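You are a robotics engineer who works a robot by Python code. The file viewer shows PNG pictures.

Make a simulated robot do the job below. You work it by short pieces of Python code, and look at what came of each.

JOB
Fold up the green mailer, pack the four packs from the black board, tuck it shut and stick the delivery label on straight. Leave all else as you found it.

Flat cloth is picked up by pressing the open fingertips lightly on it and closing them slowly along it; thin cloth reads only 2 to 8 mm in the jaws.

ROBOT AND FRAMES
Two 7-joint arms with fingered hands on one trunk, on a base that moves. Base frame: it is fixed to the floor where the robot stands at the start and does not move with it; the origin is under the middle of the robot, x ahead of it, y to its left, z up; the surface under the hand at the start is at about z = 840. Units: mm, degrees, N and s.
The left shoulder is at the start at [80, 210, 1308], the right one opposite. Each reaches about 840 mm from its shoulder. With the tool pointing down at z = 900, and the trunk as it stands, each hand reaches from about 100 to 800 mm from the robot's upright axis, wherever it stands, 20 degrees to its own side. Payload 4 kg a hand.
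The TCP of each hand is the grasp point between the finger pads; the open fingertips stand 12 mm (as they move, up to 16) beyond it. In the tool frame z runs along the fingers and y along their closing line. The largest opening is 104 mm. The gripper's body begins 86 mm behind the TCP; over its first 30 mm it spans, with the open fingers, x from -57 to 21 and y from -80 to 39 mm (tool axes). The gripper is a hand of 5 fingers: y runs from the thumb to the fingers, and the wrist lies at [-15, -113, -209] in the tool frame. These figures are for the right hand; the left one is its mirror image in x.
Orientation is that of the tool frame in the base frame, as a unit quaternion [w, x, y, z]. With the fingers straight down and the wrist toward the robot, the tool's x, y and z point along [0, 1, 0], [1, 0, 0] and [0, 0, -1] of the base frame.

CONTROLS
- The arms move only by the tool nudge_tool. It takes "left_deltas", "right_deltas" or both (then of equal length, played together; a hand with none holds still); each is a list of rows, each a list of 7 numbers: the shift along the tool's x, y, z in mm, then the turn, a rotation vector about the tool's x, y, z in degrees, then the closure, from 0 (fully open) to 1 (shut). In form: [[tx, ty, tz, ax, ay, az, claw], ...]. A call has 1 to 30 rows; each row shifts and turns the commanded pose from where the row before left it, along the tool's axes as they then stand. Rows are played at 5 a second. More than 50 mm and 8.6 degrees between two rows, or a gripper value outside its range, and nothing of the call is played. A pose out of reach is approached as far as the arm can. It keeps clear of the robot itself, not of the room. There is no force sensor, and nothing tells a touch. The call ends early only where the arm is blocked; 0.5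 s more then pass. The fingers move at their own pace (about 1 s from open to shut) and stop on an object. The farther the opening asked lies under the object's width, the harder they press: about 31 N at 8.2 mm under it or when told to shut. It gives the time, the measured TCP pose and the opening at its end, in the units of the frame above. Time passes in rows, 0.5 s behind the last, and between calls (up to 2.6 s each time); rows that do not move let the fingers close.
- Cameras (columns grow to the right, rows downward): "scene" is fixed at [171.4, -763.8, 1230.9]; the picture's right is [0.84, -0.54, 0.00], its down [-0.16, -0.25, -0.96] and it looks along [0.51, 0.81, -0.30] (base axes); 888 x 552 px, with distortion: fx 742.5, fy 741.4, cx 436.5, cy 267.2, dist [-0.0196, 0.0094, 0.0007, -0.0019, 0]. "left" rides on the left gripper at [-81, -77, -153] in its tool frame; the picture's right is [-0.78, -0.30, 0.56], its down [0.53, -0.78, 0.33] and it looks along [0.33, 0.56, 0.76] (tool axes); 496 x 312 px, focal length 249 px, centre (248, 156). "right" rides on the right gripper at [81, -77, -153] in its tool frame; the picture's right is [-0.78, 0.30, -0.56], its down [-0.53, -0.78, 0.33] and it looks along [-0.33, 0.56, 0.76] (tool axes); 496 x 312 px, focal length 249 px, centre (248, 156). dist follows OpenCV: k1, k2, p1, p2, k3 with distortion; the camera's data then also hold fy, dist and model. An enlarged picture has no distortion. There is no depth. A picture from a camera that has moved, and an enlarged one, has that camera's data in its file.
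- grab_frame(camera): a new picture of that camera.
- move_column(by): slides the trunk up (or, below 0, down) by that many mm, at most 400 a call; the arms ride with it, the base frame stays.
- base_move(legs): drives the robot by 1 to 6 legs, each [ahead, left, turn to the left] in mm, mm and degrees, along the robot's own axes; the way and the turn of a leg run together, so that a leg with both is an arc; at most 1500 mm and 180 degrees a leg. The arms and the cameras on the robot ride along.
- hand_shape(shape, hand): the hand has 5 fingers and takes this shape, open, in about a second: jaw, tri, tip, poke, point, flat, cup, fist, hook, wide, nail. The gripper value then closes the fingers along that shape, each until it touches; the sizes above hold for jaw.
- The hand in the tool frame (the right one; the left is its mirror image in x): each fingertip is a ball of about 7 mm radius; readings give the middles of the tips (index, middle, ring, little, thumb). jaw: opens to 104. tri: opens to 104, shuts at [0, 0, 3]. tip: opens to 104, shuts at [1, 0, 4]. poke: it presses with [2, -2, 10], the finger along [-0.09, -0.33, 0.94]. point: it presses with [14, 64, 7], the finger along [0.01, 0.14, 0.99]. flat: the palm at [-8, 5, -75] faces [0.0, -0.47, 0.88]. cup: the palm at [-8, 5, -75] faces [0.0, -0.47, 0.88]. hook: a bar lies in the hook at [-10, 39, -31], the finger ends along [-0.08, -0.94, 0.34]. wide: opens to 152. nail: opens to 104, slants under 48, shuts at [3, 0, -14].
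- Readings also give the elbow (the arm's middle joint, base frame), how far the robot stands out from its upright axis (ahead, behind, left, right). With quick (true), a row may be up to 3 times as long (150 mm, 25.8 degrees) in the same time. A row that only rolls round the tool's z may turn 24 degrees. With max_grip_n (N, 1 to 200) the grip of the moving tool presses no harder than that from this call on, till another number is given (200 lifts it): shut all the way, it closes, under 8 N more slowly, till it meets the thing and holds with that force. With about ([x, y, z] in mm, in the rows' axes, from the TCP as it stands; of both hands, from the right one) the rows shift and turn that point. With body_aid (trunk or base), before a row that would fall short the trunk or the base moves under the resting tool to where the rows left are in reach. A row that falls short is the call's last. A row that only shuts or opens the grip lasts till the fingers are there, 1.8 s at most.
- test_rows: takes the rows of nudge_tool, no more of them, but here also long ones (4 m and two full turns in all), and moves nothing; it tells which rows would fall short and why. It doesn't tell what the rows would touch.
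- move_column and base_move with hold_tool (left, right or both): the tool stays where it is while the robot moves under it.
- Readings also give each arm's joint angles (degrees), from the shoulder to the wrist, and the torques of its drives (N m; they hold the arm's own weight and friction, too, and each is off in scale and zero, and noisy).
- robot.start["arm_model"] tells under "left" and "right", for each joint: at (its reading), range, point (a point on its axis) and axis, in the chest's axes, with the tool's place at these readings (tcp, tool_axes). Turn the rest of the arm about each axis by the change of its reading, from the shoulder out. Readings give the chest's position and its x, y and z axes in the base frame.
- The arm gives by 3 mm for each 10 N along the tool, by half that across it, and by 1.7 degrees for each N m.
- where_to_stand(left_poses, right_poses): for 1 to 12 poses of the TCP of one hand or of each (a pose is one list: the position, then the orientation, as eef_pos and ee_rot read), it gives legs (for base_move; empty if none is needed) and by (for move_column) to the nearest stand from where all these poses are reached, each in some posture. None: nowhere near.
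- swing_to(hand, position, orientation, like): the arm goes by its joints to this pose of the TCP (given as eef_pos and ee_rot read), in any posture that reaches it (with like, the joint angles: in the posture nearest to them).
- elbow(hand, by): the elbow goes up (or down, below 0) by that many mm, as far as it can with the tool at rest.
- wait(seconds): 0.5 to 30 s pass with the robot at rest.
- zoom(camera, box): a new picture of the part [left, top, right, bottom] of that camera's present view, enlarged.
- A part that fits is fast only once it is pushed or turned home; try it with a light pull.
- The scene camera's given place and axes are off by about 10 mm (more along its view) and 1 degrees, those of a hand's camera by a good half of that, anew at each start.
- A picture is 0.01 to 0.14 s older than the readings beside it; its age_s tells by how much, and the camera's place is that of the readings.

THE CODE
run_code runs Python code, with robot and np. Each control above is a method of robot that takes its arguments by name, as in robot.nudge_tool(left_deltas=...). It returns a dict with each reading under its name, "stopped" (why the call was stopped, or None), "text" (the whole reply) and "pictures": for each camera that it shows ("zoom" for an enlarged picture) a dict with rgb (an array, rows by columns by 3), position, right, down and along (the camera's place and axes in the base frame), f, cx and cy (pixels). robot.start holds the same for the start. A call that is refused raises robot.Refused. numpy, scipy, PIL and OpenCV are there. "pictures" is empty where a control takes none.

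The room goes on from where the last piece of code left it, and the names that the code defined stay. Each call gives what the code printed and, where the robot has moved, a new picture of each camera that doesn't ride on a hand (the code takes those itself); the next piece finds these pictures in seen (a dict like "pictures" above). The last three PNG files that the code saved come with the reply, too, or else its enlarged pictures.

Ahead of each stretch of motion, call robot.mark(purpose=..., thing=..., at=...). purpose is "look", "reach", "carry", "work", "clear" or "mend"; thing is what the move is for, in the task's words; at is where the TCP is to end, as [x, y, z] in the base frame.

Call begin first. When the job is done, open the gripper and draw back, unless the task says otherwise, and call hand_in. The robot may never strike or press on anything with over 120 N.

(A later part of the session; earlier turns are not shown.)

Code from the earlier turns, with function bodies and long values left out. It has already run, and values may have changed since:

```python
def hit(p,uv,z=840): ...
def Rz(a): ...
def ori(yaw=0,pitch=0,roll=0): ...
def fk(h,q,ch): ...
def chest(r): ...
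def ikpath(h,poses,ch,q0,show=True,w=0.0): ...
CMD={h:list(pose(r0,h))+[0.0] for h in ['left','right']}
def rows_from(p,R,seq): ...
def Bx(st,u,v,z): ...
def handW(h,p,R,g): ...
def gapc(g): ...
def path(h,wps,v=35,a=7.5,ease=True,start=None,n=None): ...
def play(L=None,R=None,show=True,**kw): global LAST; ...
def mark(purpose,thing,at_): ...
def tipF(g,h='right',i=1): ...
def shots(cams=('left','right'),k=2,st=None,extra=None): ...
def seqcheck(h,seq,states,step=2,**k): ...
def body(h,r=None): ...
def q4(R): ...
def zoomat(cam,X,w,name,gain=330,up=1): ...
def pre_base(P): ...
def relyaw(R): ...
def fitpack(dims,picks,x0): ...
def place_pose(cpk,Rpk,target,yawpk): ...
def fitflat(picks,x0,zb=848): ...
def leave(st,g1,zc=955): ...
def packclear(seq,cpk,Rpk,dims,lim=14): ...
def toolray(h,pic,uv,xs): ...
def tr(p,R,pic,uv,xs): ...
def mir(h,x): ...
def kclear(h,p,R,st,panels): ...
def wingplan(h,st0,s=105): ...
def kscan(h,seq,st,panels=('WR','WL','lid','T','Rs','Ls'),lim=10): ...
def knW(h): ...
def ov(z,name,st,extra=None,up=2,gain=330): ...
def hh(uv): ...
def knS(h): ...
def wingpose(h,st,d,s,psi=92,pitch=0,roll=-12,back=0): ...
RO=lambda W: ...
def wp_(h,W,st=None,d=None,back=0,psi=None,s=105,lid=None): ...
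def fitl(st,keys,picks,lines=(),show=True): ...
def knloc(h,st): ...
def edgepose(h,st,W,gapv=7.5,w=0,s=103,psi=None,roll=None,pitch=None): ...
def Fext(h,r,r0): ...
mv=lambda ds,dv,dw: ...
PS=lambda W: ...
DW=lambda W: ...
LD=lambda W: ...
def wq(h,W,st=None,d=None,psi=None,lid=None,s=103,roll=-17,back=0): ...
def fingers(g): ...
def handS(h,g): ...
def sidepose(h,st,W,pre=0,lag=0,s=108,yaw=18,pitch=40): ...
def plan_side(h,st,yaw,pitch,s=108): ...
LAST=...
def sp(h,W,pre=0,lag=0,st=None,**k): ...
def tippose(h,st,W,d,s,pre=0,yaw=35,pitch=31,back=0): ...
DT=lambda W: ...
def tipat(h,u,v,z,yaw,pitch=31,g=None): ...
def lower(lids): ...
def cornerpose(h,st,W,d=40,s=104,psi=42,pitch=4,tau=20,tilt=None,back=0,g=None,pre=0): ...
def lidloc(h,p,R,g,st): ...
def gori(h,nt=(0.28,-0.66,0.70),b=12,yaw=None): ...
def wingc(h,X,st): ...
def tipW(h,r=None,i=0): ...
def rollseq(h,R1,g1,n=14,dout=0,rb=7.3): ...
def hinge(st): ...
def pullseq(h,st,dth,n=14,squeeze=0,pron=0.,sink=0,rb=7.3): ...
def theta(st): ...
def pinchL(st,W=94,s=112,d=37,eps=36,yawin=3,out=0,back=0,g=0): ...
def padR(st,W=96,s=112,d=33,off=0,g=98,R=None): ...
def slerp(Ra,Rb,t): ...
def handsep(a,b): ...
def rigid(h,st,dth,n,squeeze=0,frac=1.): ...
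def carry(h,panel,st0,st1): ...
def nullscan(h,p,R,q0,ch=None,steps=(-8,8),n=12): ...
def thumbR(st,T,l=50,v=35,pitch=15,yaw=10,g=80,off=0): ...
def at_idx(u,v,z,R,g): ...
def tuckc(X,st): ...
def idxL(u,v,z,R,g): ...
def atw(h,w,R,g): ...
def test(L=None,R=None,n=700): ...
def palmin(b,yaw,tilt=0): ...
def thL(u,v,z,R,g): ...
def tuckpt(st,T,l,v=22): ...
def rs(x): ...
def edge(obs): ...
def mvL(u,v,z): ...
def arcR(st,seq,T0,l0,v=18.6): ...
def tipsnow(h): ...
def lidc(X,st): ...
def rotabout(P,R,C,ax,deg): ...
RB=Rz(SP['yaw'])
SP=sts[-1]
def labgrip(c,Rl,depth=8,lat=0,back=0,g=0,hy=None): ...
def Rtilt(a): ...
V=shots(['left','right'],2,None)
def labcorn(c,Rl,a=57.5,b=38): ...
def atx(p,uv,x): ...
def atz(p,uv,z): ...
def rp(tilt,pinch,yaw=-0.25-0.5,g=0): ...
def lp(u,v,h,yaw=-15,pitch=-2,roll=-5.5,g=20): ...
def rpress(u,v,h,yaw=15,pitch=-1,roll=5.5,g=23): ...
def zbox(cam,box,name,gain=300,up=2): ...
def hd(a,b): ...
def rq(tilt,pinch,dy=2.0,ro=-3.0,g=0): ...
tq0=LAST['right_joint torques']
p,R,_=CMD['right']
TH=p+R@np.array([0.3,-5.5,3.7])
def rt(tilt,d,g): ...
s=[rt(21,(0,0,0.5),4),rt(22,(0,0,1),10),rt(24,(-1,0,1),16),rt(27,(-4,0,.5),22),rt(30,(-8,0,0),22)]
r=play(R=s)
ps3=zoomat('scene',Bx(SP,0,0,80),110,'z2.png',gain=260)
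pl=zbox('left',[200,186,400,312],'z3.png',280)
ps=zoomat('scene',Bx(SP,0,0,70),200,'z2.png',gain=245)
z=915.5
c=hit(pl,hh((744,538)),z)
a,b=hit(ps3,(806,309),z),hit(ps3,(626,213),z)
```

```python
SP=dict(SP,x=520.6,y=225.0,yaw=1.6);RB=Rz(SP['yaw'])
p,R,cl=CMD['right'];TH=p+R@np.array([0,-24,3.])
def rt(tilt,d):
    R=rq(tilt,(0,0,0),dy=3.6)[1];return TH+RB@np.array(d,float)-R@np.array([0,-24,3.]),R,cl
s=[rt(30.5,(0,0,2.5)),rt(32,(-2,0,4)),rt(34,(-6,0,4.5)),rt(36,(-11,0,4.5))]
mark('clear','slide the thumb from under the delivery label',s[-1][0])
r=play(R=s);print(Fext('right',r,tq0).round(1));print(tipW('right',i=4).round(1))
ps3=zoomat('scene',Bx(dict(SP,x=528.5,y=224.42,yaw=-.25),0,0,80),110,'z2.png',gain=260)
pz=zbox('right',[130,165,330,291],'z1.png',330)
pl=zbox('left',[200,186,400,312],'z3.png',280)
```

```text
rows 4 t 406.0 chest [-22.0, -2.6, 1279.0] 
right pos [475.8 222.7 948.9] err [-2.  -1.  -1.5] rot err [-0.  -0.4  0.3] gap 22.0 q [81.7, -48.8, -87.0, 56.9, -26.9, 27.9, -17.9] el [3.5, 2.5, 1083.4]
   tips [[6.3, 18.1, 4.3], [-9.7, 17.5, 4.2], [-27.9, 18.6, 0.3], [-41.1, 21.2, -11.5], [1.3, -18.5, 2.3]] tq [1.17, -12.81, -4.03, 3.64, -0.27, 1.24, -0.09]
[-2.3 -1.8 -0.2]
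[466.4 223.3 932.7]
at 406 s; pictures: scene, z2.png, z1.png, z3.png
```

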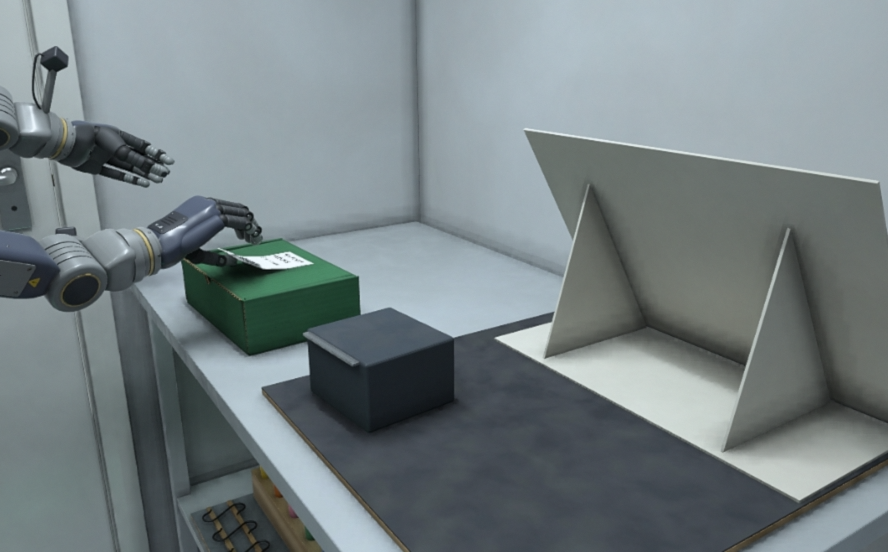

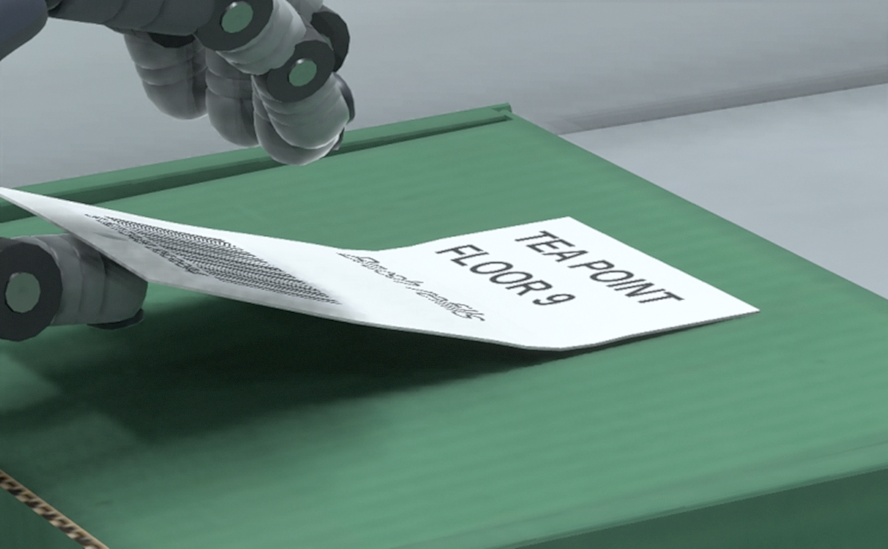

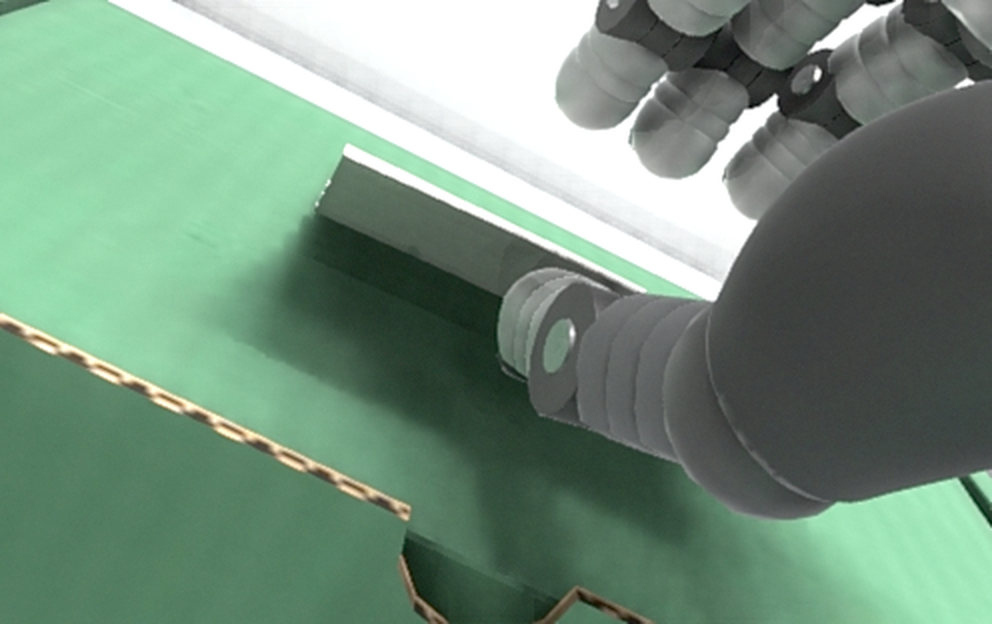

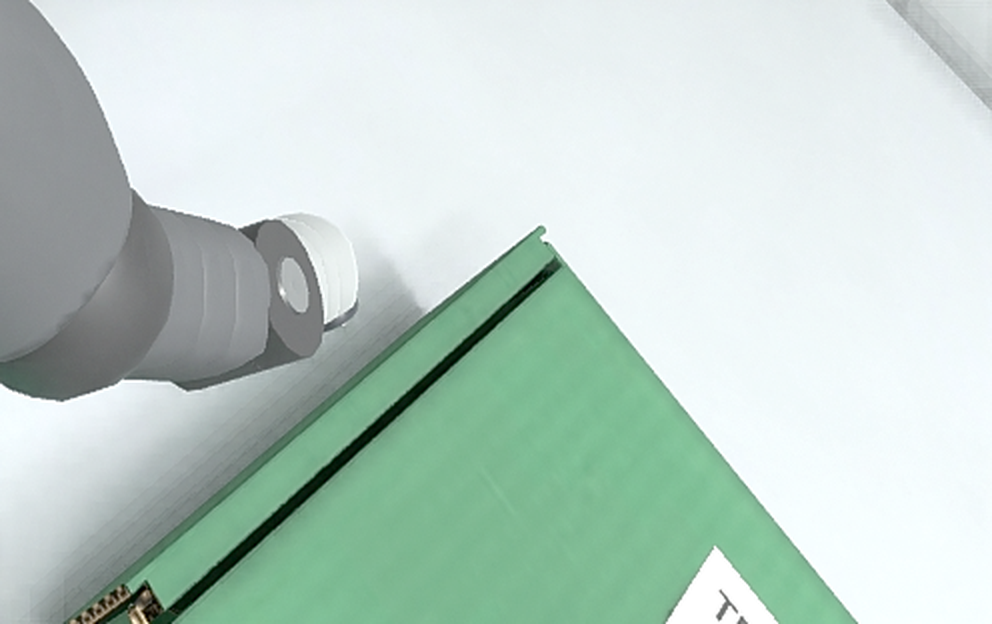

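```python
z=915.5
cb=hit(pl,hh((543,227)),z)
y1=hd(hit(pl,hh((122,585)),z),cb);y2=hd(hit(pl,hh((857,622)),z),hit(pl,hh((562,263)),z))-90;print(y1,y2,cb.round(1))
c=hit(pl,hh((716,546)),z);print(c.round(1),'label left edge',hd(hit(pl,hh((665,622)),z+1),c),'far edge',hd(hit(pl,hh((776,622)),z),c)-90)
a,b=hit(ps3,(759,311),z),hit(ps3,(569,216),z);print(a.round(1),b.round(1),hd(a,b)-90)
yw=(y1+y2)/2
off=Rz(.25)@(np.array([607.9,345.9,0])-np.array([528.5,224.42,0]));ctr=cb-Rz(yw)@off
SP=dict(SP,x=round(ctr[0],1),y=round(ctr[1],1),yaw=round(yw,2));RB=Rz(yw);print(SP['x'],SP['y'],SP['yaw'])
print('label corners in box',[ (RB.T@(x-Bx(SP,0,0,73.5))).round(1) for x in (c,a,b)])
def lt(u,v,h,yaw=-40,pitch=25,roll=0,g=30):
    "left thumb tip's underside h above the lid"
    R=ori(yaw,pitch,roll);return Bx(SP,u,v,73.5+8+h)-R@tipF(g,'left',4),R,gapc(g)
other=body('right')
for yaw,pitch in ((-30,30),(-40,30),(-50,30),(-40,20),(-50,20),(-40,10),(-30,0)):
    s=path('left',[lt(40,25,45,yaw,pitch),lt(40,4,0,yaw,pitch)],v=28)
    print(yaw,pitch,handsep(s[-1],CMD['right']));seqcheck('left',s,SP,step=40,w=.0001,other=other);test(L=s,n=130)
```

```text
2.55 3.530000000000001 [585.4 352.8 915.5]
[565.4 267.2 915.5] label left edge 2.78 far edge 3.010000000000005
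[574.2 194.1 915.5] [569.3 271.1 915.5] 3.6400000000000006
513.1 227.0 3.04
label corners in box [array([54.3, 37.3,  0.5]), array([ 59.2, -36. ,   0.5]), array([58.4, 41.1,  0.5])]
-30 30 cam-palm -9
0        [-55 -53  67 121   2 -36 118]  el [ -81  398 1102] wr [ 216  356 1129] [] other wrist-cam 112
24       [-105  -53   83   83  -84   19  134]  el [ 120  438 1100] wr [ 401  338 1061] ['lid:th_tip 0'] other cam-palm -7
every row is in reach
left fingertips at the last pose, as now bent (base frame): [[594.0, 202.0, 951.0], [603.0, 217.0, 951.0], [
-40 30 cam-palm 14
0        [-55 -53  67 121   2 -36 118]  el [ -82  397 1102] wr [ 215  356 1129] [] other wrist-cam 112
26       [-105  -45   97   77  -84   38  121] e35 el [ 110  409 1065] wr [ 409  376 1055] ['lid:th_tip 0'] other cam-palm 15
left hand would fall short: row 26 (row 26: joint 1 at its end (1 is at the shoulder); short by 11.0 mm and 0.0 degrees; another p
-50 30 thb-idx_tip 31
0        [-54 -53  67 121   3 -36 118]  el [ -82  397 1103] wr [ 215  357 1129] [] other wrist-cam 112
27       [-105  -60   80   70  -55   35  106] e78 el [ 126  459 1133] wr [ 412  416 1050] ['lid:th_tip 0'] other thb-idx_tip 33
left hand would fall short: row 22, 23, 24, 25, 26, 27 (row 22: joint 1, 2 at its end (1 is at the shoulder); short by 8.0 mm and 
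-40 20 cam-idx 12
0        [-55 -53  67 121   3 -36 118]  el [ -81  399 1104] wr [ 215  357 1130] [] other wrist-cam 113
27       [-105  -64   77   79  -83   27  143] e81 el [ 129  467 1151] wr [ 407  383 1073] ['lid:th_tip 0'] other cam-idx 14
left hand would fall short: row 22, 23, 24, 25, 26, 28 (row 22: joint 1, 2 at its end (1 is at the shoulder); short by 10.0 mm and
-50 20 cam-idx 28
0        [-55 -53  67 121   3 -36 118]  el [ -82  398 1104] wr [ 215  357 1130] [] other wrist-cam 113
28       [-105  -64   79   82  -62   34  112] e42 el [ 129  467 1150] wr [ 409  373 1092] ['lid:th_tip 0'] other cam-idx 30
left hand would fall short: row 20, 21, 22, 23, 24, 25, 27, 28 (row 20: joint 1, 2 at its end (1 is at the shoulder); short by 5.0
-40 10 cam-idx 18
0        [-55 -53  67 121   3 -36 118]  el [ -81  400 1105] wr [ 216  357 1131] [] other wrist-cam 113
27       [-105  -64   81   88   89  -33  -34] e51 el [ 129  467 1150] wr [ 402  348 1110] ['B:mid_tip 8', 'lid:th_tip 0'] other cam-idx 21
left hand would fall short: row 18, 19, 20, 21, 22, 23, 24, 25, 26, 27 (row 18: joint 1, 2 at its end (1 is at the shoulder); shor
-30 0 cam-mid 31
0        [-56 -54  67 121   4 -37 118]  el [ -80  402 1106] wr [ 216  357 1133] [] other wrist-cam 114
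27       [-105  -64   81   92   69  -39   -9] e68 el [ 129  467 1150] wr [ 396  332 1124] ['B:mid_tip 0', 'lid:mid_tip -1'] other cam-mid 33
left hand would fall short: row 16, 17, 18, 19, 20, 21, 22, 23, 24, 25, 26, 27 (row 16: joint 1, 2 at its end (1 is at the shoulde
at 406 s; pictures: scene
```

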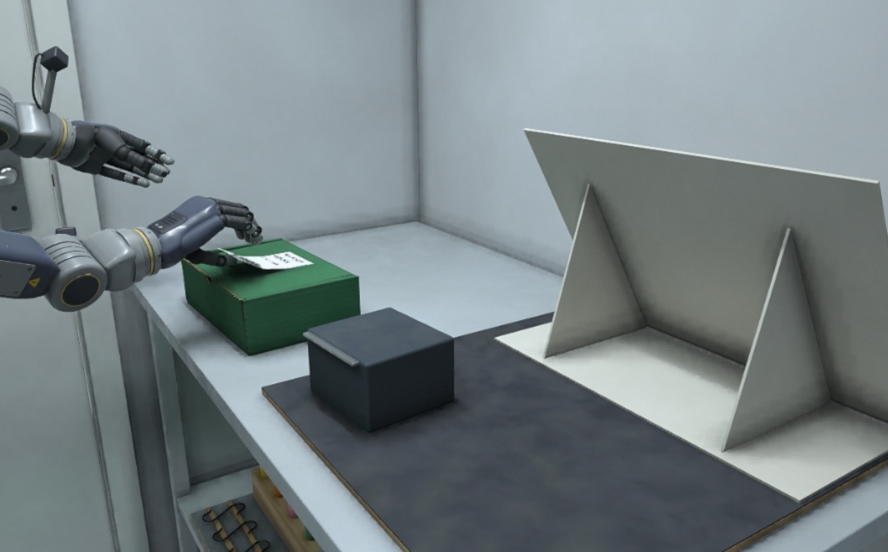

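```python
ch=chest(LAST);res=[]
import itertools,time
t0=time.time()
for yaw,pitch,roll in itertools.product((-10,-20,-30,-40),(25,35,45),(0,-15,-30)):
    w=lt(40,10,0,yaw,pitch,roll)
    S,N=handW('left',w[0],w[1],30)
    d=np.linalg.norm(S[:,None,:3]-other[0][None,:,:3],axis=-1)-S[:,None,3]-other[0][None,:,3];i,j=np.unravel_index(d.argmin(),d.shape)
    wr=w[0]+w[1]@np.array([15,-113,-209.])
    low=[(round(s[2]-s[3]-915),n) for s,n in zip(S,N) if n!='th_tip' and s[0]>425];low.sort()
    print(yaw,pitch,roll,N[i],other[1][j],round(d.min()),'wrist',wr.round(0),'sh dist',round(np.linalg.norm(wr-np.array([129,467,1150]))),low[:2])
```

```text
-10 25 0 cam mid -5 wrist [ 387.  284. 1077.] sh dist 325 [(6, 'th'), (11, 'th')]
-10 25 -15 cam idx 10 wrist [ 393.  322. 1068.] sh dist 312 [(6, 'th'), (11, 'th')]
-10 25 -30 cam idx 31 wrist [ 400.  357. 1049.] sh dist 309 [(5, 'th'), (6, 'ring_tip')]
-10 35 0 cam palm -23 wrist [ 363.  288. 1045.] sh dist 313 [(5, 'th'), (10, 'th')]
-10 35 -15 cam palm -12 wrist [ 368.  318. 1037.] sh dist 304 [(5, 'th'), (9, 'th')]
-10 35 -30 cam idx 14 wrist [ 373.  346. 1021.] sh dist 302 [(4, 'th'), (8, 'th')]
-10 45 0 cam palm -39 wrist [ 345.  291. 1009.] sh dist 312 [(4, 'th'), (8, 'th')]
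-10 45 -15 cam palm -31 wrist [ 349.  312. 1002.] sh dist 307 [(4, 'th'), (8, 'th')]
-10 45 -30 cam palm -4 wrist [352. 331. 990.] sh dist 306 [(4, 'th'), (7, 'th')]
-20 25 0 cam palm -9 wrist [ 397.  312. 1077.] sh dist 318 [(6, 'th'), (11, 'th')]
-20 25 -15 cam idx 16 wrist [ 410.  349. 1068.] sh dist 316 [(6, 'th'), (11, 'th')]
-20 25 -30 thb idx_tip 42 wrist [ 422.  382. 1049.] sh dist 322 [(5, 'th'), (6, 'ring_tip')]
-20 35 0 cam palm -26 wrist [ 374.  320. 1045.] sh dist 305 [(5, 'th'), (10, 'th')]
-20 35 -15 cam palm 3 wrist [ 385.  349. 1037.] sh dist 304 [(5, 'th'), (9, 'th')]
-20 35 -30 cam idx 31 wrist [ 394.  375. 1021.] sh dist 309 [(4, 'th'), (8, 'th')]
-20 45 0 cam palm -20 wrist [ 357.  326. 1009.] sh dist 303 [(4, 'th'), (8, 'th')]
-20 45 -15 cam palm -4 wrist [ 365.  347. 1002.] sh dist 303 [(4, 'th'), (8, 'th')]
-20 45 -30 cam palm 21 wrist [371. 365. 990.] sh dist 308 [(4, 'th'), (7, 'th')]
-30 25 0 cam palm 0 wrist [ 412.  338. 1077.] sh dist 319 [(6, 'th'), (11, 'th')]
-30 25 -15 cam idx 30 wrist [ 431.  372. 1068.] sh dist 328 [(6, 'th'), (11, 'th')]
-30 25 -30 thb idx_tip 49 wrist [ 449.  403. 1049.] sh dist 342 [(5, 'th'), (6, 'ring_tip')]
-30 35 0 cam palm -2 wrist [ 391.  350. 1045.] sh dist 306 [(5, 'th'), (10, 'th')]
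-30 35 -15 cam palm 25 wrist [ 406.  377. 1037.] sh dist 313 [(5, 'th'), (9, 'th')]
-30 35 -30 thb idx_tip 44 wrist [ 420.  401. 1021.] sh dist 326 [(4, 'th'), (8, 'th')]
-30 45 0 cam palm 10 wrist [ 375.  359. 1009.] sh dist 304 [(4, 'th'), (8, 'th')]
-30 45 -15 cam palm 24 wrist [ 386.  378. 1002.] sh dist 310 [(4, 'th'), (8, 'th')]
-30 45 -30 thb idx_tip 39 wrist [396. 394. 990.] sh dist 319 [(4, 'th'), (7, 'th')]
-40 25 0 cam palm 19 wrist [ 431.  361. 1077.] sh dist 329 [(6, 'th'), (11, 'th')]
-40 25 -15 thb idx_tip 44 wrist [ 456.  391. 1068.] sh dist 346 [(6, 'th'), (11, 'th')]
-40 25 -30 th idx_tip 54 wrist [ 479.  418. 1049.] sh dist 368 [(5, 'th'), (6, 'ring_tip')]
-40 35 0 cam palm 25 wrist [ 413.  376. 1045.] sh dist 316 [(5, 'th'), (10, 'th')]
-40 35 -15 thb idx_tip 41 wrist [ 433.  400. 1037.] sh dist 331 [(5, 'th'), (9, 'th')]
-40 35 -30 th idx_tip 51 wrist [ 450.  421. 1021.] sh dist 349 [(4, 'th'), (8, 'th')]
-40 45 0 thb idx_tip 29 wrist [ 399.  388. 1009.] sh dist 314 [(4, 'th'), (8, 'th')]
-40 45 -15 thb idx_tip 39 wrist [ 413.  404. 1002.] sh dist 326 [(4, 'th'), (8, 'th')]
-40 45 -30 thb idx_tip 47 wrist [425. 419. 990.] sh dist 340 [(4, 'th'), (7, 'th')]
at 406 s; pictures: none, as the robot has not moved
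```

```python
p,R,cl=CMD['right']
back=[(p+RB@np.array([-d,0,-2]),R,cl) for d in (0,15,30,45)]
for yaw,pitch,roll in ((-20,35,-30),(-15,30,-30),(-25,35,-22),(-25,38,-28)):
    s=path('left',[lt(36,30,40,yaw,pitch,roll,g=44),lt(40,10,12,yaw,pitch,roll,g=44),lt(40,10,-5,yaw,pitch,roll,g=44)],v=28)
    print(yaw,pitch,roll,[handsep(s[-1],b) for b in back],min((float(handsep(x,CMD['right']).split()[1]) for x in s)))
    seqcheck('left',s,SP,step=8,w=.0001,other=other);test(L=s,n=130)
```

```text
-20 35 -30 ['cam-idx 29', 'cam-idx 29', 'cam-idx 30', 'cam-idx 32'] 28.0
0        [-55 -53  67 120   3 -35 118]  el [ -81  399 1103] wr [ 216  358 1129] [] other wrist-cam 112
8        [-83 -61  77  92 -49  14 147]  el [  27  466 1138] wr [ 323  429 1096] [] other th_tip-idx 83
16       [-102  -53   85   78  -51   22  132]  el [ 105  441 1100] wr [ 398  386 1056] [] other th-idx_tip 47
19       [-104  -47   87   73  -50   23  124]  el [ 108  420 1075] wr [ 400  375 1019] ['lid:th_tip -5'] other cam-idx 30
every row is in reach
left fingertips at the last pose, as now bent (base frame): [[608.0, 232.0, 953.0], [613.0, 246.0, 944.0], [
-15 30 -30 ['cam-idx 27', 'cam-idx 29', 'cam-idx 32', 'cam-idx 35'] 26.0
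0        [-55 -53  67 121   3 -36 118]  el [ -80  400 1104] wr [ 216  357 1130] [] other wrist-cam 113
8        [-84 -61  80  94 103 -15  -5]  el [  30  465 1136] wr [ 326  422 1109] [] other th_tip-idx 82
16       [-102  -52   88   81  105  -22  -25]  el [ 106  436 1093] wr [ 400  376 1069] [] other th-idx_tip 47
19       [-104  -45   91   76  106  -23  -33]  el [ 107  412 1067] wr [ 402  366 1033] ['lid:th_tip -5'] other cam-idx 28
every row is in reach
left fingertips at the last pose, as now bent (base frame): [[611.0, 234.0, 949.0], [614.0, 249.0, 940.0], [
-25 35 -22 ['cam-idx 24', 'cam-idx 23', 'cam-idx 24', 'cam-idx 25'] 23.0
0        [-55 -53  67 121   3 -36 118]  el [ -81  398 1103] wr [ 215  357 1129] [] other wrist-cam 112
8        [-80 -61  78  94 -53  14 148]  el [  13  463 1137] wr [ 310  433 1102] [] other th_tip-idx 92
16       [-100  -56   87   80  -55   27  129]  el [ 100  450 1111] wr [ 396  405 1081] [] other th_tip-idx_tip 54
21       [-105  -48   88   74  -54   25  120]  el [ 113  422 1079] wr [ 406  375 1029] ['lid:th_tip -5'] other cam-idx 24
every row is in reach
left fingertips at the last pose, as now bent (base frame): [[605.0, 223.0, 954.0], [612.0, 237.0, 948.0], [
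-25 38 -28 ['cam-idx 33', 'cam-idx 32', 'cam-idx 31', 'cam-idx 32'] 32.0
0        [-55 -53  67 121   3 -35 118]  el [ -81  398 1103] wr [ 215  358 1128] [] other wrist-cam 112
8        [-82 -63  75  91 -25  14 125]  el [  22  471 1149] wr [ 315  436 1090] [] other th_tip-idx 87
16       [-101  -59   81   76  -29   25  113]  el [ 109  458 1125] wr [ 397  405 1060] [] other th-idx_tip 52
20       [-105  -51   83   71  -29   25  105]  el [ 117  433 1092] wr [ 403  383 1013] ['lid:th_tip -5'] other cam-idx 33
every row is in reach
left fingertips at the last pose, as now bent (base frame): [[606.0, 229.0, 956.0], [612.0, 242.0, 948.0], [
at 406 s; pictures: scene
```

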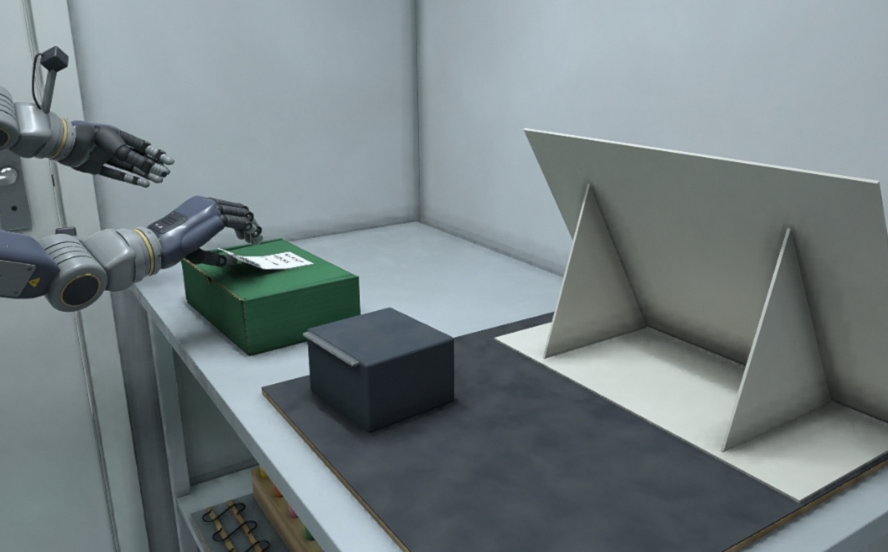

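```python
LA=(-22,37,-29)
s=path('left',[lt(36,32,42,*LA,g=44),lt(40,10,9,*LA,g=44)+(14,)],v=28)
test(L=s,n=60)
mark('reach','far end of the delivery label',s[-1][0])
r=play(L=s);print(tipW('left',i=4).round(1),(RB.T@(tipW('left',i=4)-Bx(SP,0,0,73.5))).round(1))
tqL=r['left_joint torques'];tqR=r['right_joint torques']
ps3=zoomat('scene',Bx(SP,0,0,90),140,'z2.png',gain=260)
V.update(shots(('left',),2,None))
```

```text
every row is in reach
left fingertips at the last pose, as n
rows 21 t 411.0 chest [-20.9, -1.8, 1278.5] 
left pos [577.8 239.4 950.4] err [ 1.  -0.4  0.8] rot err [-0.1 -0.2  0.2] gap 43.7 q [-103.3, -55.3, 78.0, 75.9, -22.5, 18.4, 104.8] el [114.2, 445.6, 1112.8]
   tips [[-5.3, 28.5, 4.3], [10.6, 28.5, 4.2], [27.5, 29.7, 1.3], [42.9, 32.1, -11.6], [0.0, -29.9, 2.7]] tq [-0.66, -11.12, 4.85, 4.61, 0.26, 0.35, 0.02]
[553.6 238.5 932.7] [41.   9.4 17.7]
at 411 s; pictures: scene, z2.png, left.png
```

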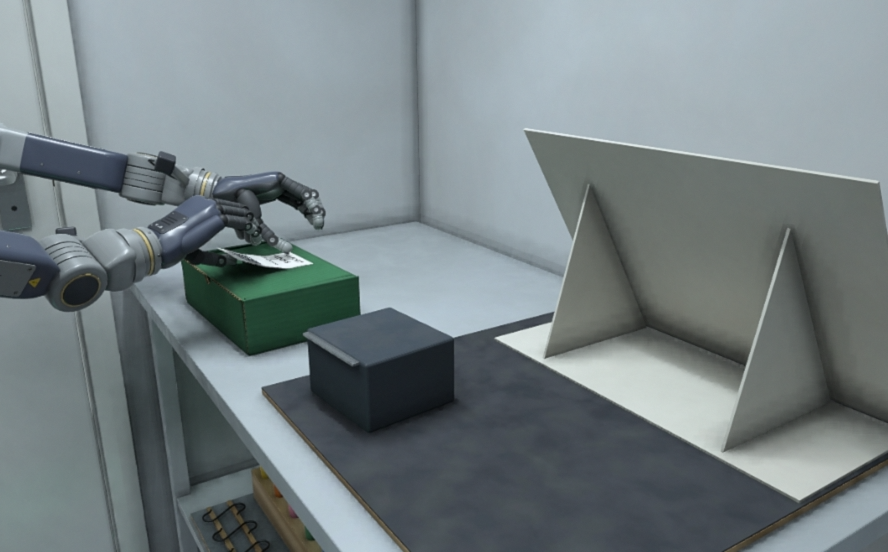

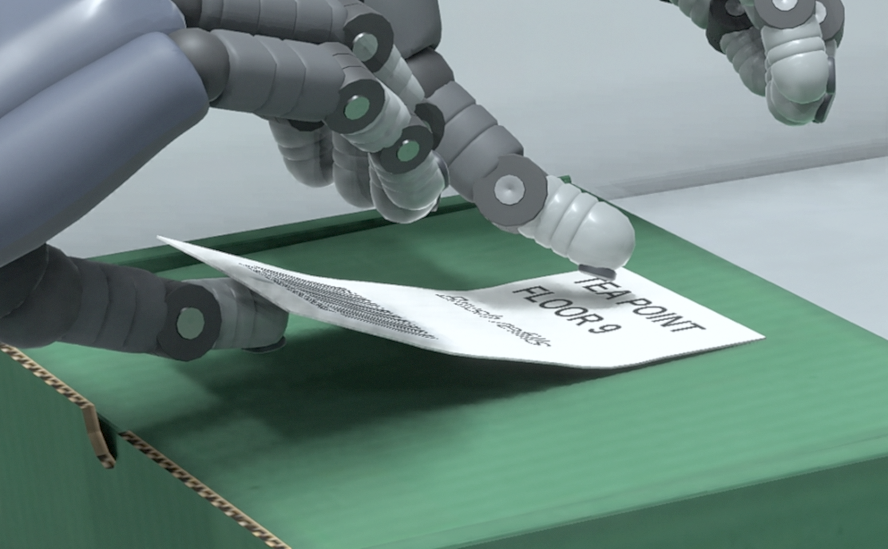

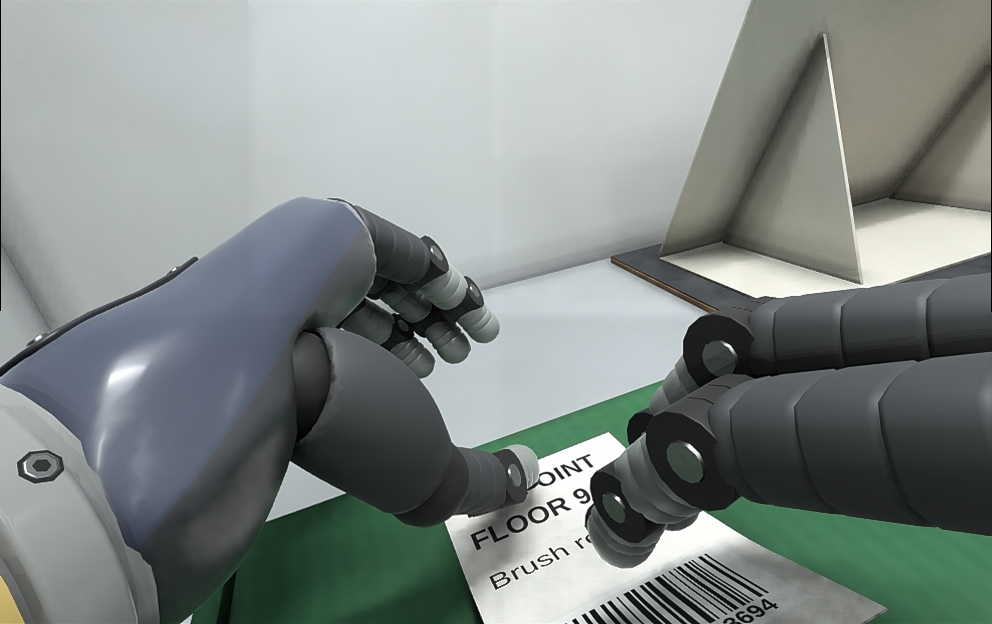

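```python
s=path('left',[lt(39,7,1,*LA,g=44)+(5,),lt(39,7,-5,*LA,g=44)],v=2.5)
mark('work','press the far end of the delivery label',s[-1][0])
r=play(L=s);print((RB.T@(tipW('left',i=4)-Bx(SP,0,0,73.5))).round(1),'F left',Fext('left',r,tqL).round(1),'F right',Fext('right',r,tqR).round(1))
ps3=zoomat('scene',Bx(SP,0,0,90),140,'z2.png',gain=260)
```

```text
rows 7 t 413.0 chest [-23.0, -3.8, 1278.3] 
left pos [576.4 236.9 940.3] err [0.4 0.1 4.7] rot err [-0.4 -0.   0.3] gap 42.2 q [-103.6, -53.6, 78.3, 74.5, -22.5, 19.2, 103.5] el [116.5, 438.4, 1102.3]
   tips [[-5.3, 28.5, 4.3], [10.6, 28.5, 4.2], [27.5, 29.7, 1.3], [42.9, 32.1, -11.6], [-2.4, -26.8, 3.6]] tq [-1.63, -9.88, 1.56, 2.61, -0.51, -0.38, -0.3]
[41.5  4.2  9.9] F left [-2.2  1.5  8.2] F right [-0.5 -1.7  0. ]
at 413 s; pictures: scene, z2.png
```

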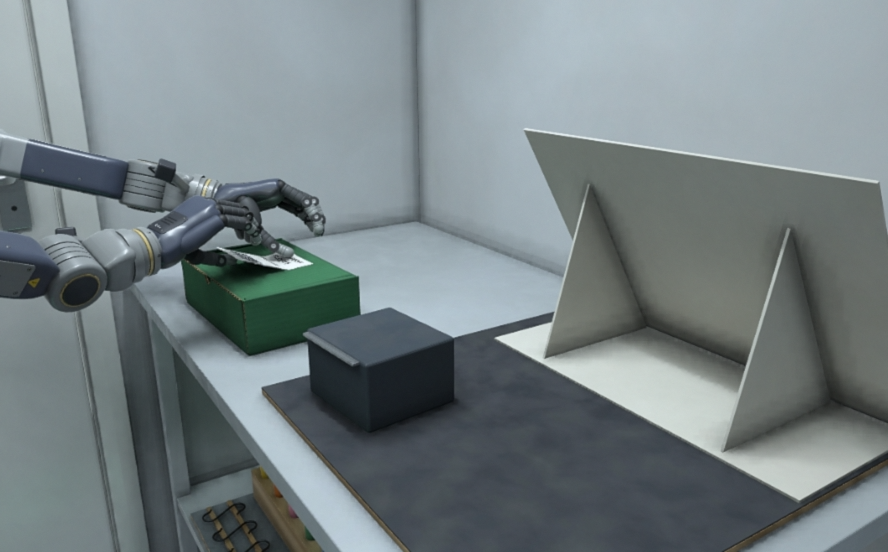

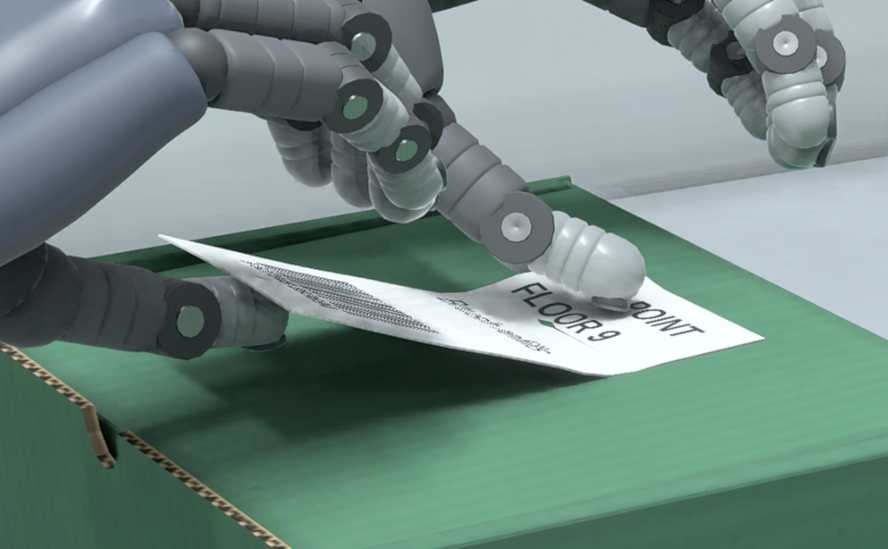

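```python
p,R,cl=CMD['right'];TH=p+R@np.array([0,-19,3.])
def rt(tilt,d):
    R=rq(tilt,(0,0,0),dy=3.6)[1];return TH+RB@np.array(d,float)-R@np.array([0,-19,3.]),R,cl
s=[rt(36,(-1.5,0,-1)),rt(36.5,(-4,0,-2)),rt(37,(-7,0,-3)),rt(37.5,(-10,0,-3.5))]
print(handsep(CMD['left'],s[-1]))
mark('clear','peel the thumb off the delivery label',s[-1][0])
r=play(R=s);print('F left',Fext('left',r,tqL).round(1),'F right',Fext('right',r,tqR).round(1),(RB.T@(tipW('right',i=4)-Bx(SP,0,0,73.5))).round(1))
ps3=zoomat('scene',Bx(SP,0,0,90),140,'z2.png',gain=260)
pz=zbox('right',[130,165,330,291],'z1.png',330)
```

```text
cam-idx 26
rows 4 t 415.0 chest [-21.8, -3.9, 1278.0] 
right pos [466.4 221.2 946. ] err [-1.8 -2.  -0.7] rot err [-0.2 -0.3  0.2] gap 22.7 q [79.6, -49.6, -85.1, 58.7, -26.5, 26.3, -18.9] el [-4.5, 4.8, 1087.3]
   tips [[6.3, 18.1, 4.3], [-9.7, 17.5, 4.2], [-27.9, 18.6, 0.3], [-41.1, 21.2, -11.5], [-0.2, -19.1, 2.9]] tq [0.8, -12.14, -4.32, 4.01, -0.26, 1.12, -0.06]
F left [ 0.1 -0.6 12. ] F right [ 0.8 -0.1 -0.4] [-56.3  -3.6  14.1]
at 415 s; pictures: scene, z2.png, z1.png
```

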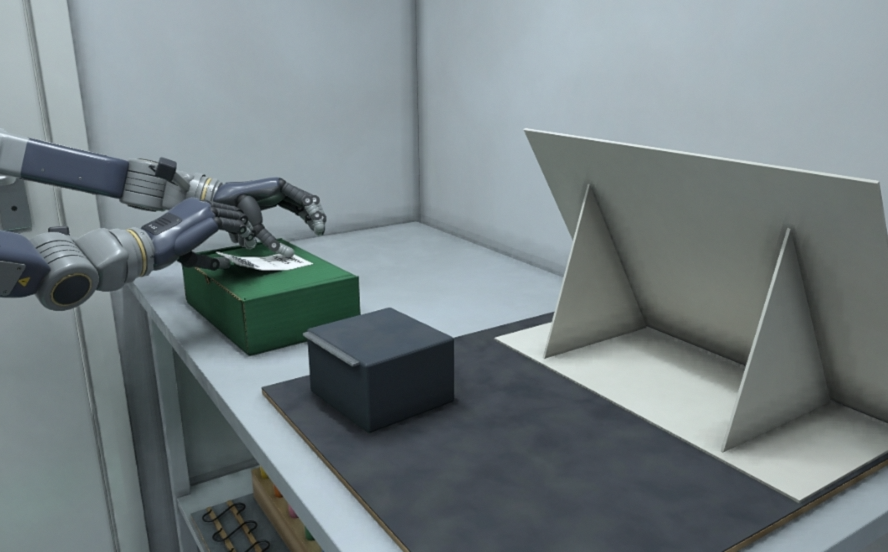

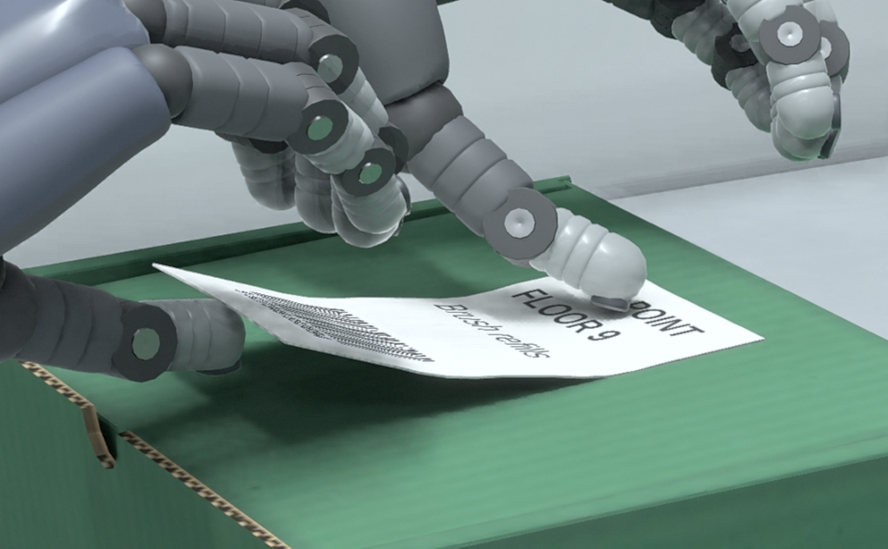

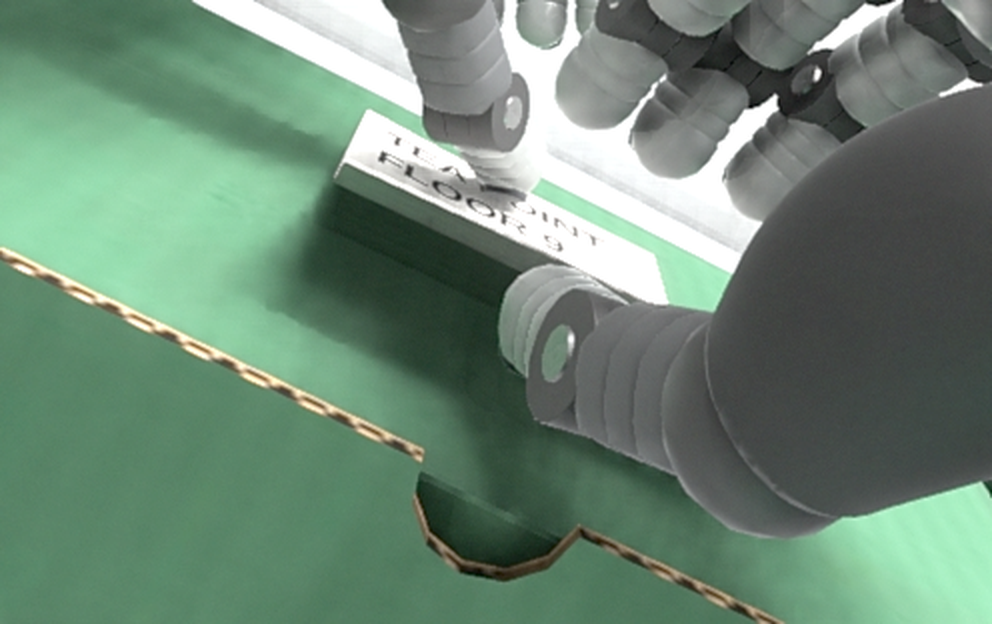

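```python
s=[rt(37.5,(-13,0,-3.5)),rt(37.5,(-18,0,-3.5)),rt(37.5,(-24,0,-3)),rt(37.5,(-31,0,-2)),rt(37.5,(-36,-1,-1))]
print(handsep(CMD['left'],s[-1]))
mark('clear','peel the thumb off the delivery label',s[-1][0])
r=play(R=s);print('F left',Fext('left',r,tqL).round(1),'F right',Fext('right',r,tqR).round(1),(RB.T@(tipW('right',i=4)-Bx(SP,0,0,73.5))).round(1))
ps3=zoomat('scene',Bx(SP,0,0,90),140,'z2.png',gain=260)
pz=zbox('right',[130,130,330,256],'z1.png',300)
```

```text
cam-idx 26
rows 5 t 416.5 chest [-21.6, -4.3, 1277.9] 
right pos [440.1 219.1 949. ] err [-2.2 -1.7 -0.2] rot err [-0.2 -0.3  0.2] gap 22.7 q [73.3, -50.0, -81.4, 63.1, -25.3, 26.6, -19.8] el [-23.8, 1.9, 1089.0]
   tips [[6.3, 18.1, 4.3], [-9.7, 17.5, 4.2], [-27.9, 18.6, 0.3], [-41.1, 21.2, -11.5], [-0.2, -19.1, 2.9]] tq [1.32, -11.93, -4.45, 3.59, -0.29, 1.16, -0.1]
F left [ 1.9 -2.1 11.9] F right [-1.6 -1.6  0.5] [-82.6  -4.3  17.1]
at 417 s; pictures: scene, z2.png, z1.png
```

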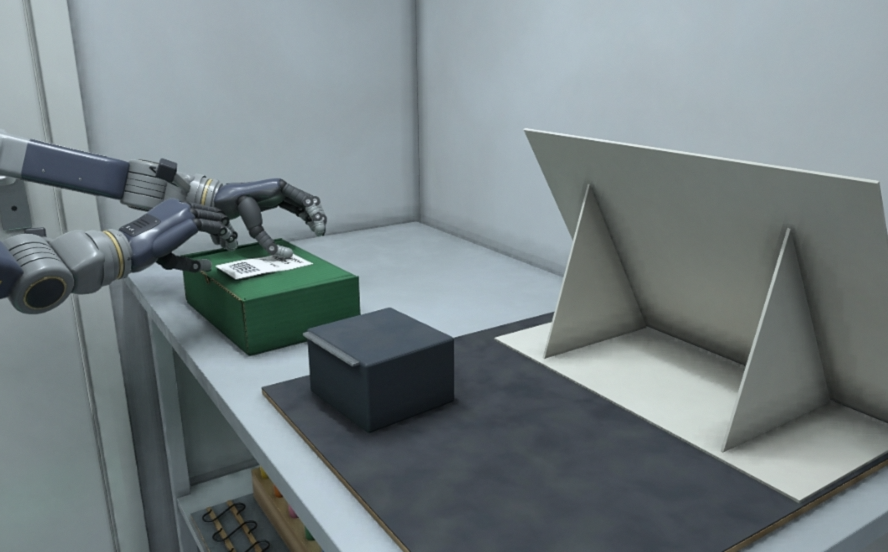

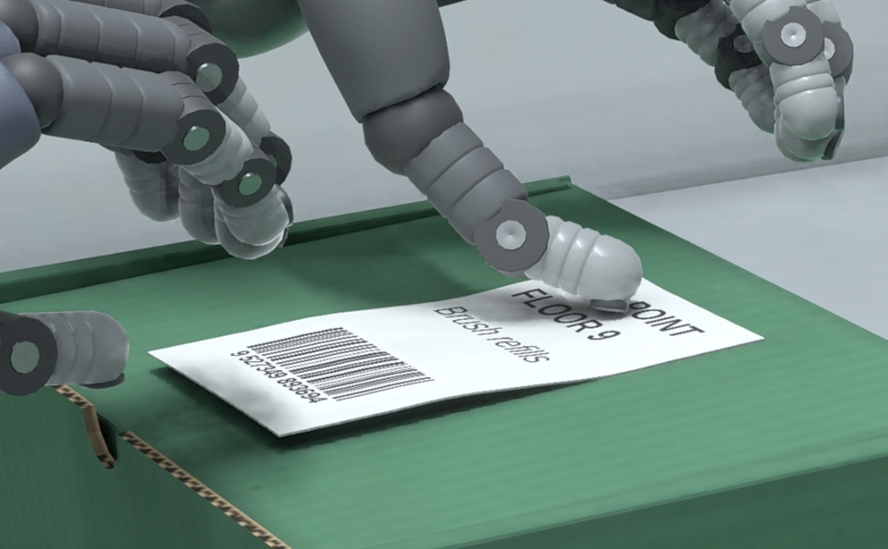

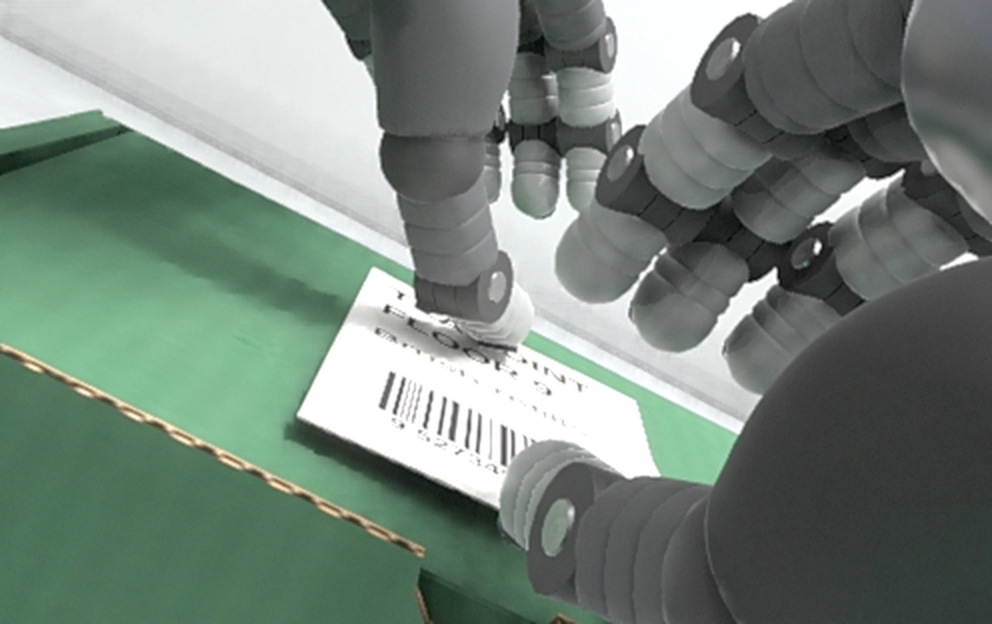

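```python
p,R,cl=CMD['right']
Rrest=(np.array([400,-40,1020.]),ori(25,58,0),gapc(50))
wR=[(p+np.array([-18,-45,12]),slerp(R,Rrest[1],.15) if False else R,cl,18),Rrest]
Lup=(np.array([500,236,975.]),ori(-6,14,0),gapc(44))
wL=[lt(39,7,14,*LA,g=44)+(6,),Lup]
sR=path('right',wR,v=28);sL=path('left',wL,v=20,a=5);print(len(sR),len(sL))
n=max(len(sR),len(sL));sR=path('right',wR,v=28,n=n);sL=path('left',wL,v=20,a=5,n=n)
print([handsep(a,b) for a,b in zip(sL,sR)])
seqcheck('left',sL,SP,step=3,w=.0001);seqcheck('right',sR,SP,step=3,w=.0001)
Rf=ori(-3,15,0);tf=np.array([10.5,106,-19.])
test(L=sL+path('left',[(Bx(SP,u,0,80)-Rf@tf,Rf,0) for u in (0,-38,40)],start=Lup),R=None,n=200);test(R=sR,n=100)
```

```text
13 13
['cam-idx 31', 'cam-idx 41', 'cam-idx 55', 'cam-idx 71', 'cam-idx 88', 'cam-idx 104', 'cam-idx 118', 'cam-idx 132', 'cam-idx 143', 'cam-idx 153', 'cam-idx 162', 'cam-idx 169', 'cam-idx 172']
0        [-104  -54   78   73  -22   20  103]  el [ 118  441 1104] wr [ 398  375 1017] ['lid:th_tip -2'] 
3        [-104  -57   77   76  -20   18  104]  el [ 119  449 1117] wr [ 398  375 1033] [] 
6        [-103  -64   72   84  -21    9  109]  el [ 121  469 1152] wr [ 387  362 1062] [] 
9        [-97 -64  75  92 -92  16 170] e21 el [  92  473 1151] wr [ 367  364 1096] [] 
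12       [-105  -14  117  111 -157   65  170] e13 el [ 69 268 985] wr [ 327  277 1139] [] 
0        [ 73 -50 -81  64 -25  26 -20]  el [ -31    2 1088] wr [221 128 983] [] 
3        [ 62 -46 -77  77 -23  20 -15]  el [ -64  -27 1074] wr [204  83 995] [] 
6        [ 48 -38 -70  93 -20  11  -8]  el [ -88  -84 1045] wr [ 194   14 1009] [] 
9        [ 17 -25 -44 107 -16   5   2]  el [ -92 -184 1013] wr [ 189  -77 1023] [] 
12       [-26 -24   0 114 -15   5  15]  el [ -83 -275 1013] wr [ 191 -154 1035] [] 
left hand would fall short: row 12, 18, 19, 20 (row 12: joint 1, 7 at its end (1 is at the shoulder); short by 10.0 mm and 6.0 degrees; another posture of the arm reaches the last pose; with body_aid 
every row is in reach
right fingertips at the last pose, as now bent (base frame): [[408.0, -30.0, 1
at 418 s; pictures: scene
```

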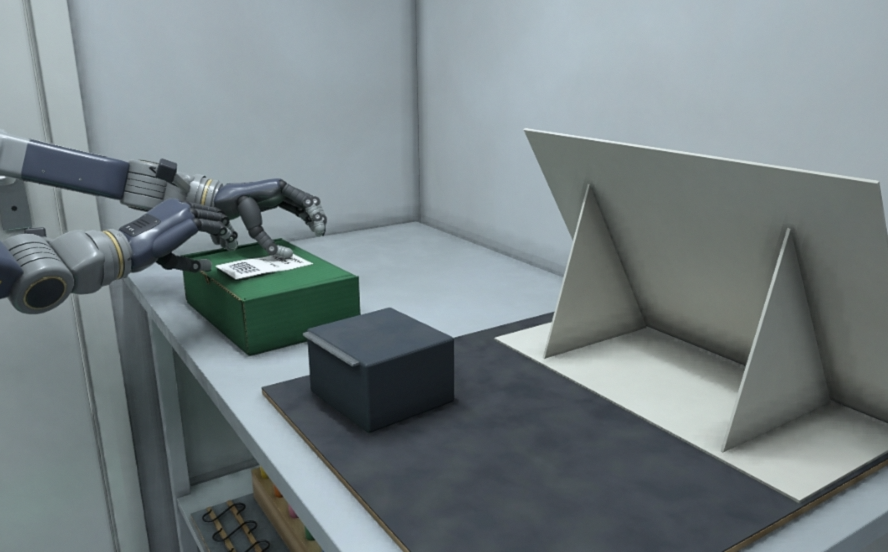

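```python
ch=chest(LAST)
for yaw,pitch in ((-5,15),(-12,15),(-12,20),(0,20)):
  for u in (40,0,-38):
    Rf=ori(yaw,pitch,0);P_=Bx(SP,u,0,80)-Rf@tf
    o=ikpath('left',[('a',P_,Rf)],ch,[-80,-60,80,100,55,-30,40],show=False,w=.0001);q=o[0][0]
    print(yaw,pitch,u,P_.round(0),q.round(0),np.linalg.norm(fk('left',q,ch)[0]-P_).round(1),o[0][1][3].round(0))
```

```text
-5 15 40 [455. 227. 876.] [-81. -40.  62. 106.   8. -39.  34.] 0.0 [  28.  397. 1053.]
-5 15 0 [415. 225. 876.] [-68. -40.  51. 112.   5. -38.  33.] 0.0 [ -16.  388. 1057.]
-5 15 -38 [377. 223. 876.] [-55. -43.  40. 117.   1. -35.  32.] 0.0 [ -58.  376. 1067.]
-12 15 40 [456. 239. 876.] [-84. -48.  63. 104.  21. -31.  26.] 0.0 [  35.  428. 1083.]
-12 15 0 [416. 237. 876.] [-72. -48.  55. 110.  18. -30.  24.] 0.0 [  -9.  419. 1084.]
-12 15 -38 [378. 235. 876.] [-61. -49.  46. 115.  16. -28.  22.] 0.0 [ -50.  408. 1092.]
-12 20 40 [460. 238. 867.] [-78. -43.  60. 101.  18. -24.  23.] 0.0 [  15.  409. 1066.]
-12 20 0 [420. 236. 867.] [-66. -44.  51. 107.  16. -22.  21.] 0.0 [ -27.  399. 1072.]
-12 20 -38 [382. 234. 867.] [-55. -47.  42. 112.  14. -20.  19.] 0.0 [ -66.  388. 1083.]
0 20 40 [460. 219. 867.] [-70. -30.  55. 105.  -7. -36.  38.] 0.0 [   4.  349. 1023.]
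0 20 0 [420. 216. 867.] [-55. -33.  40. 110. -11. -34.  38.] 0.0 [ -38.  342. 1033.]
0 20 -38 [382. 214. 867.] [-41. -37.  29. 115. -15. -30.  38.] 0.0 [ -79.  329. 1047.]
at 418 s; pictures: none, as the robot has not moved
```

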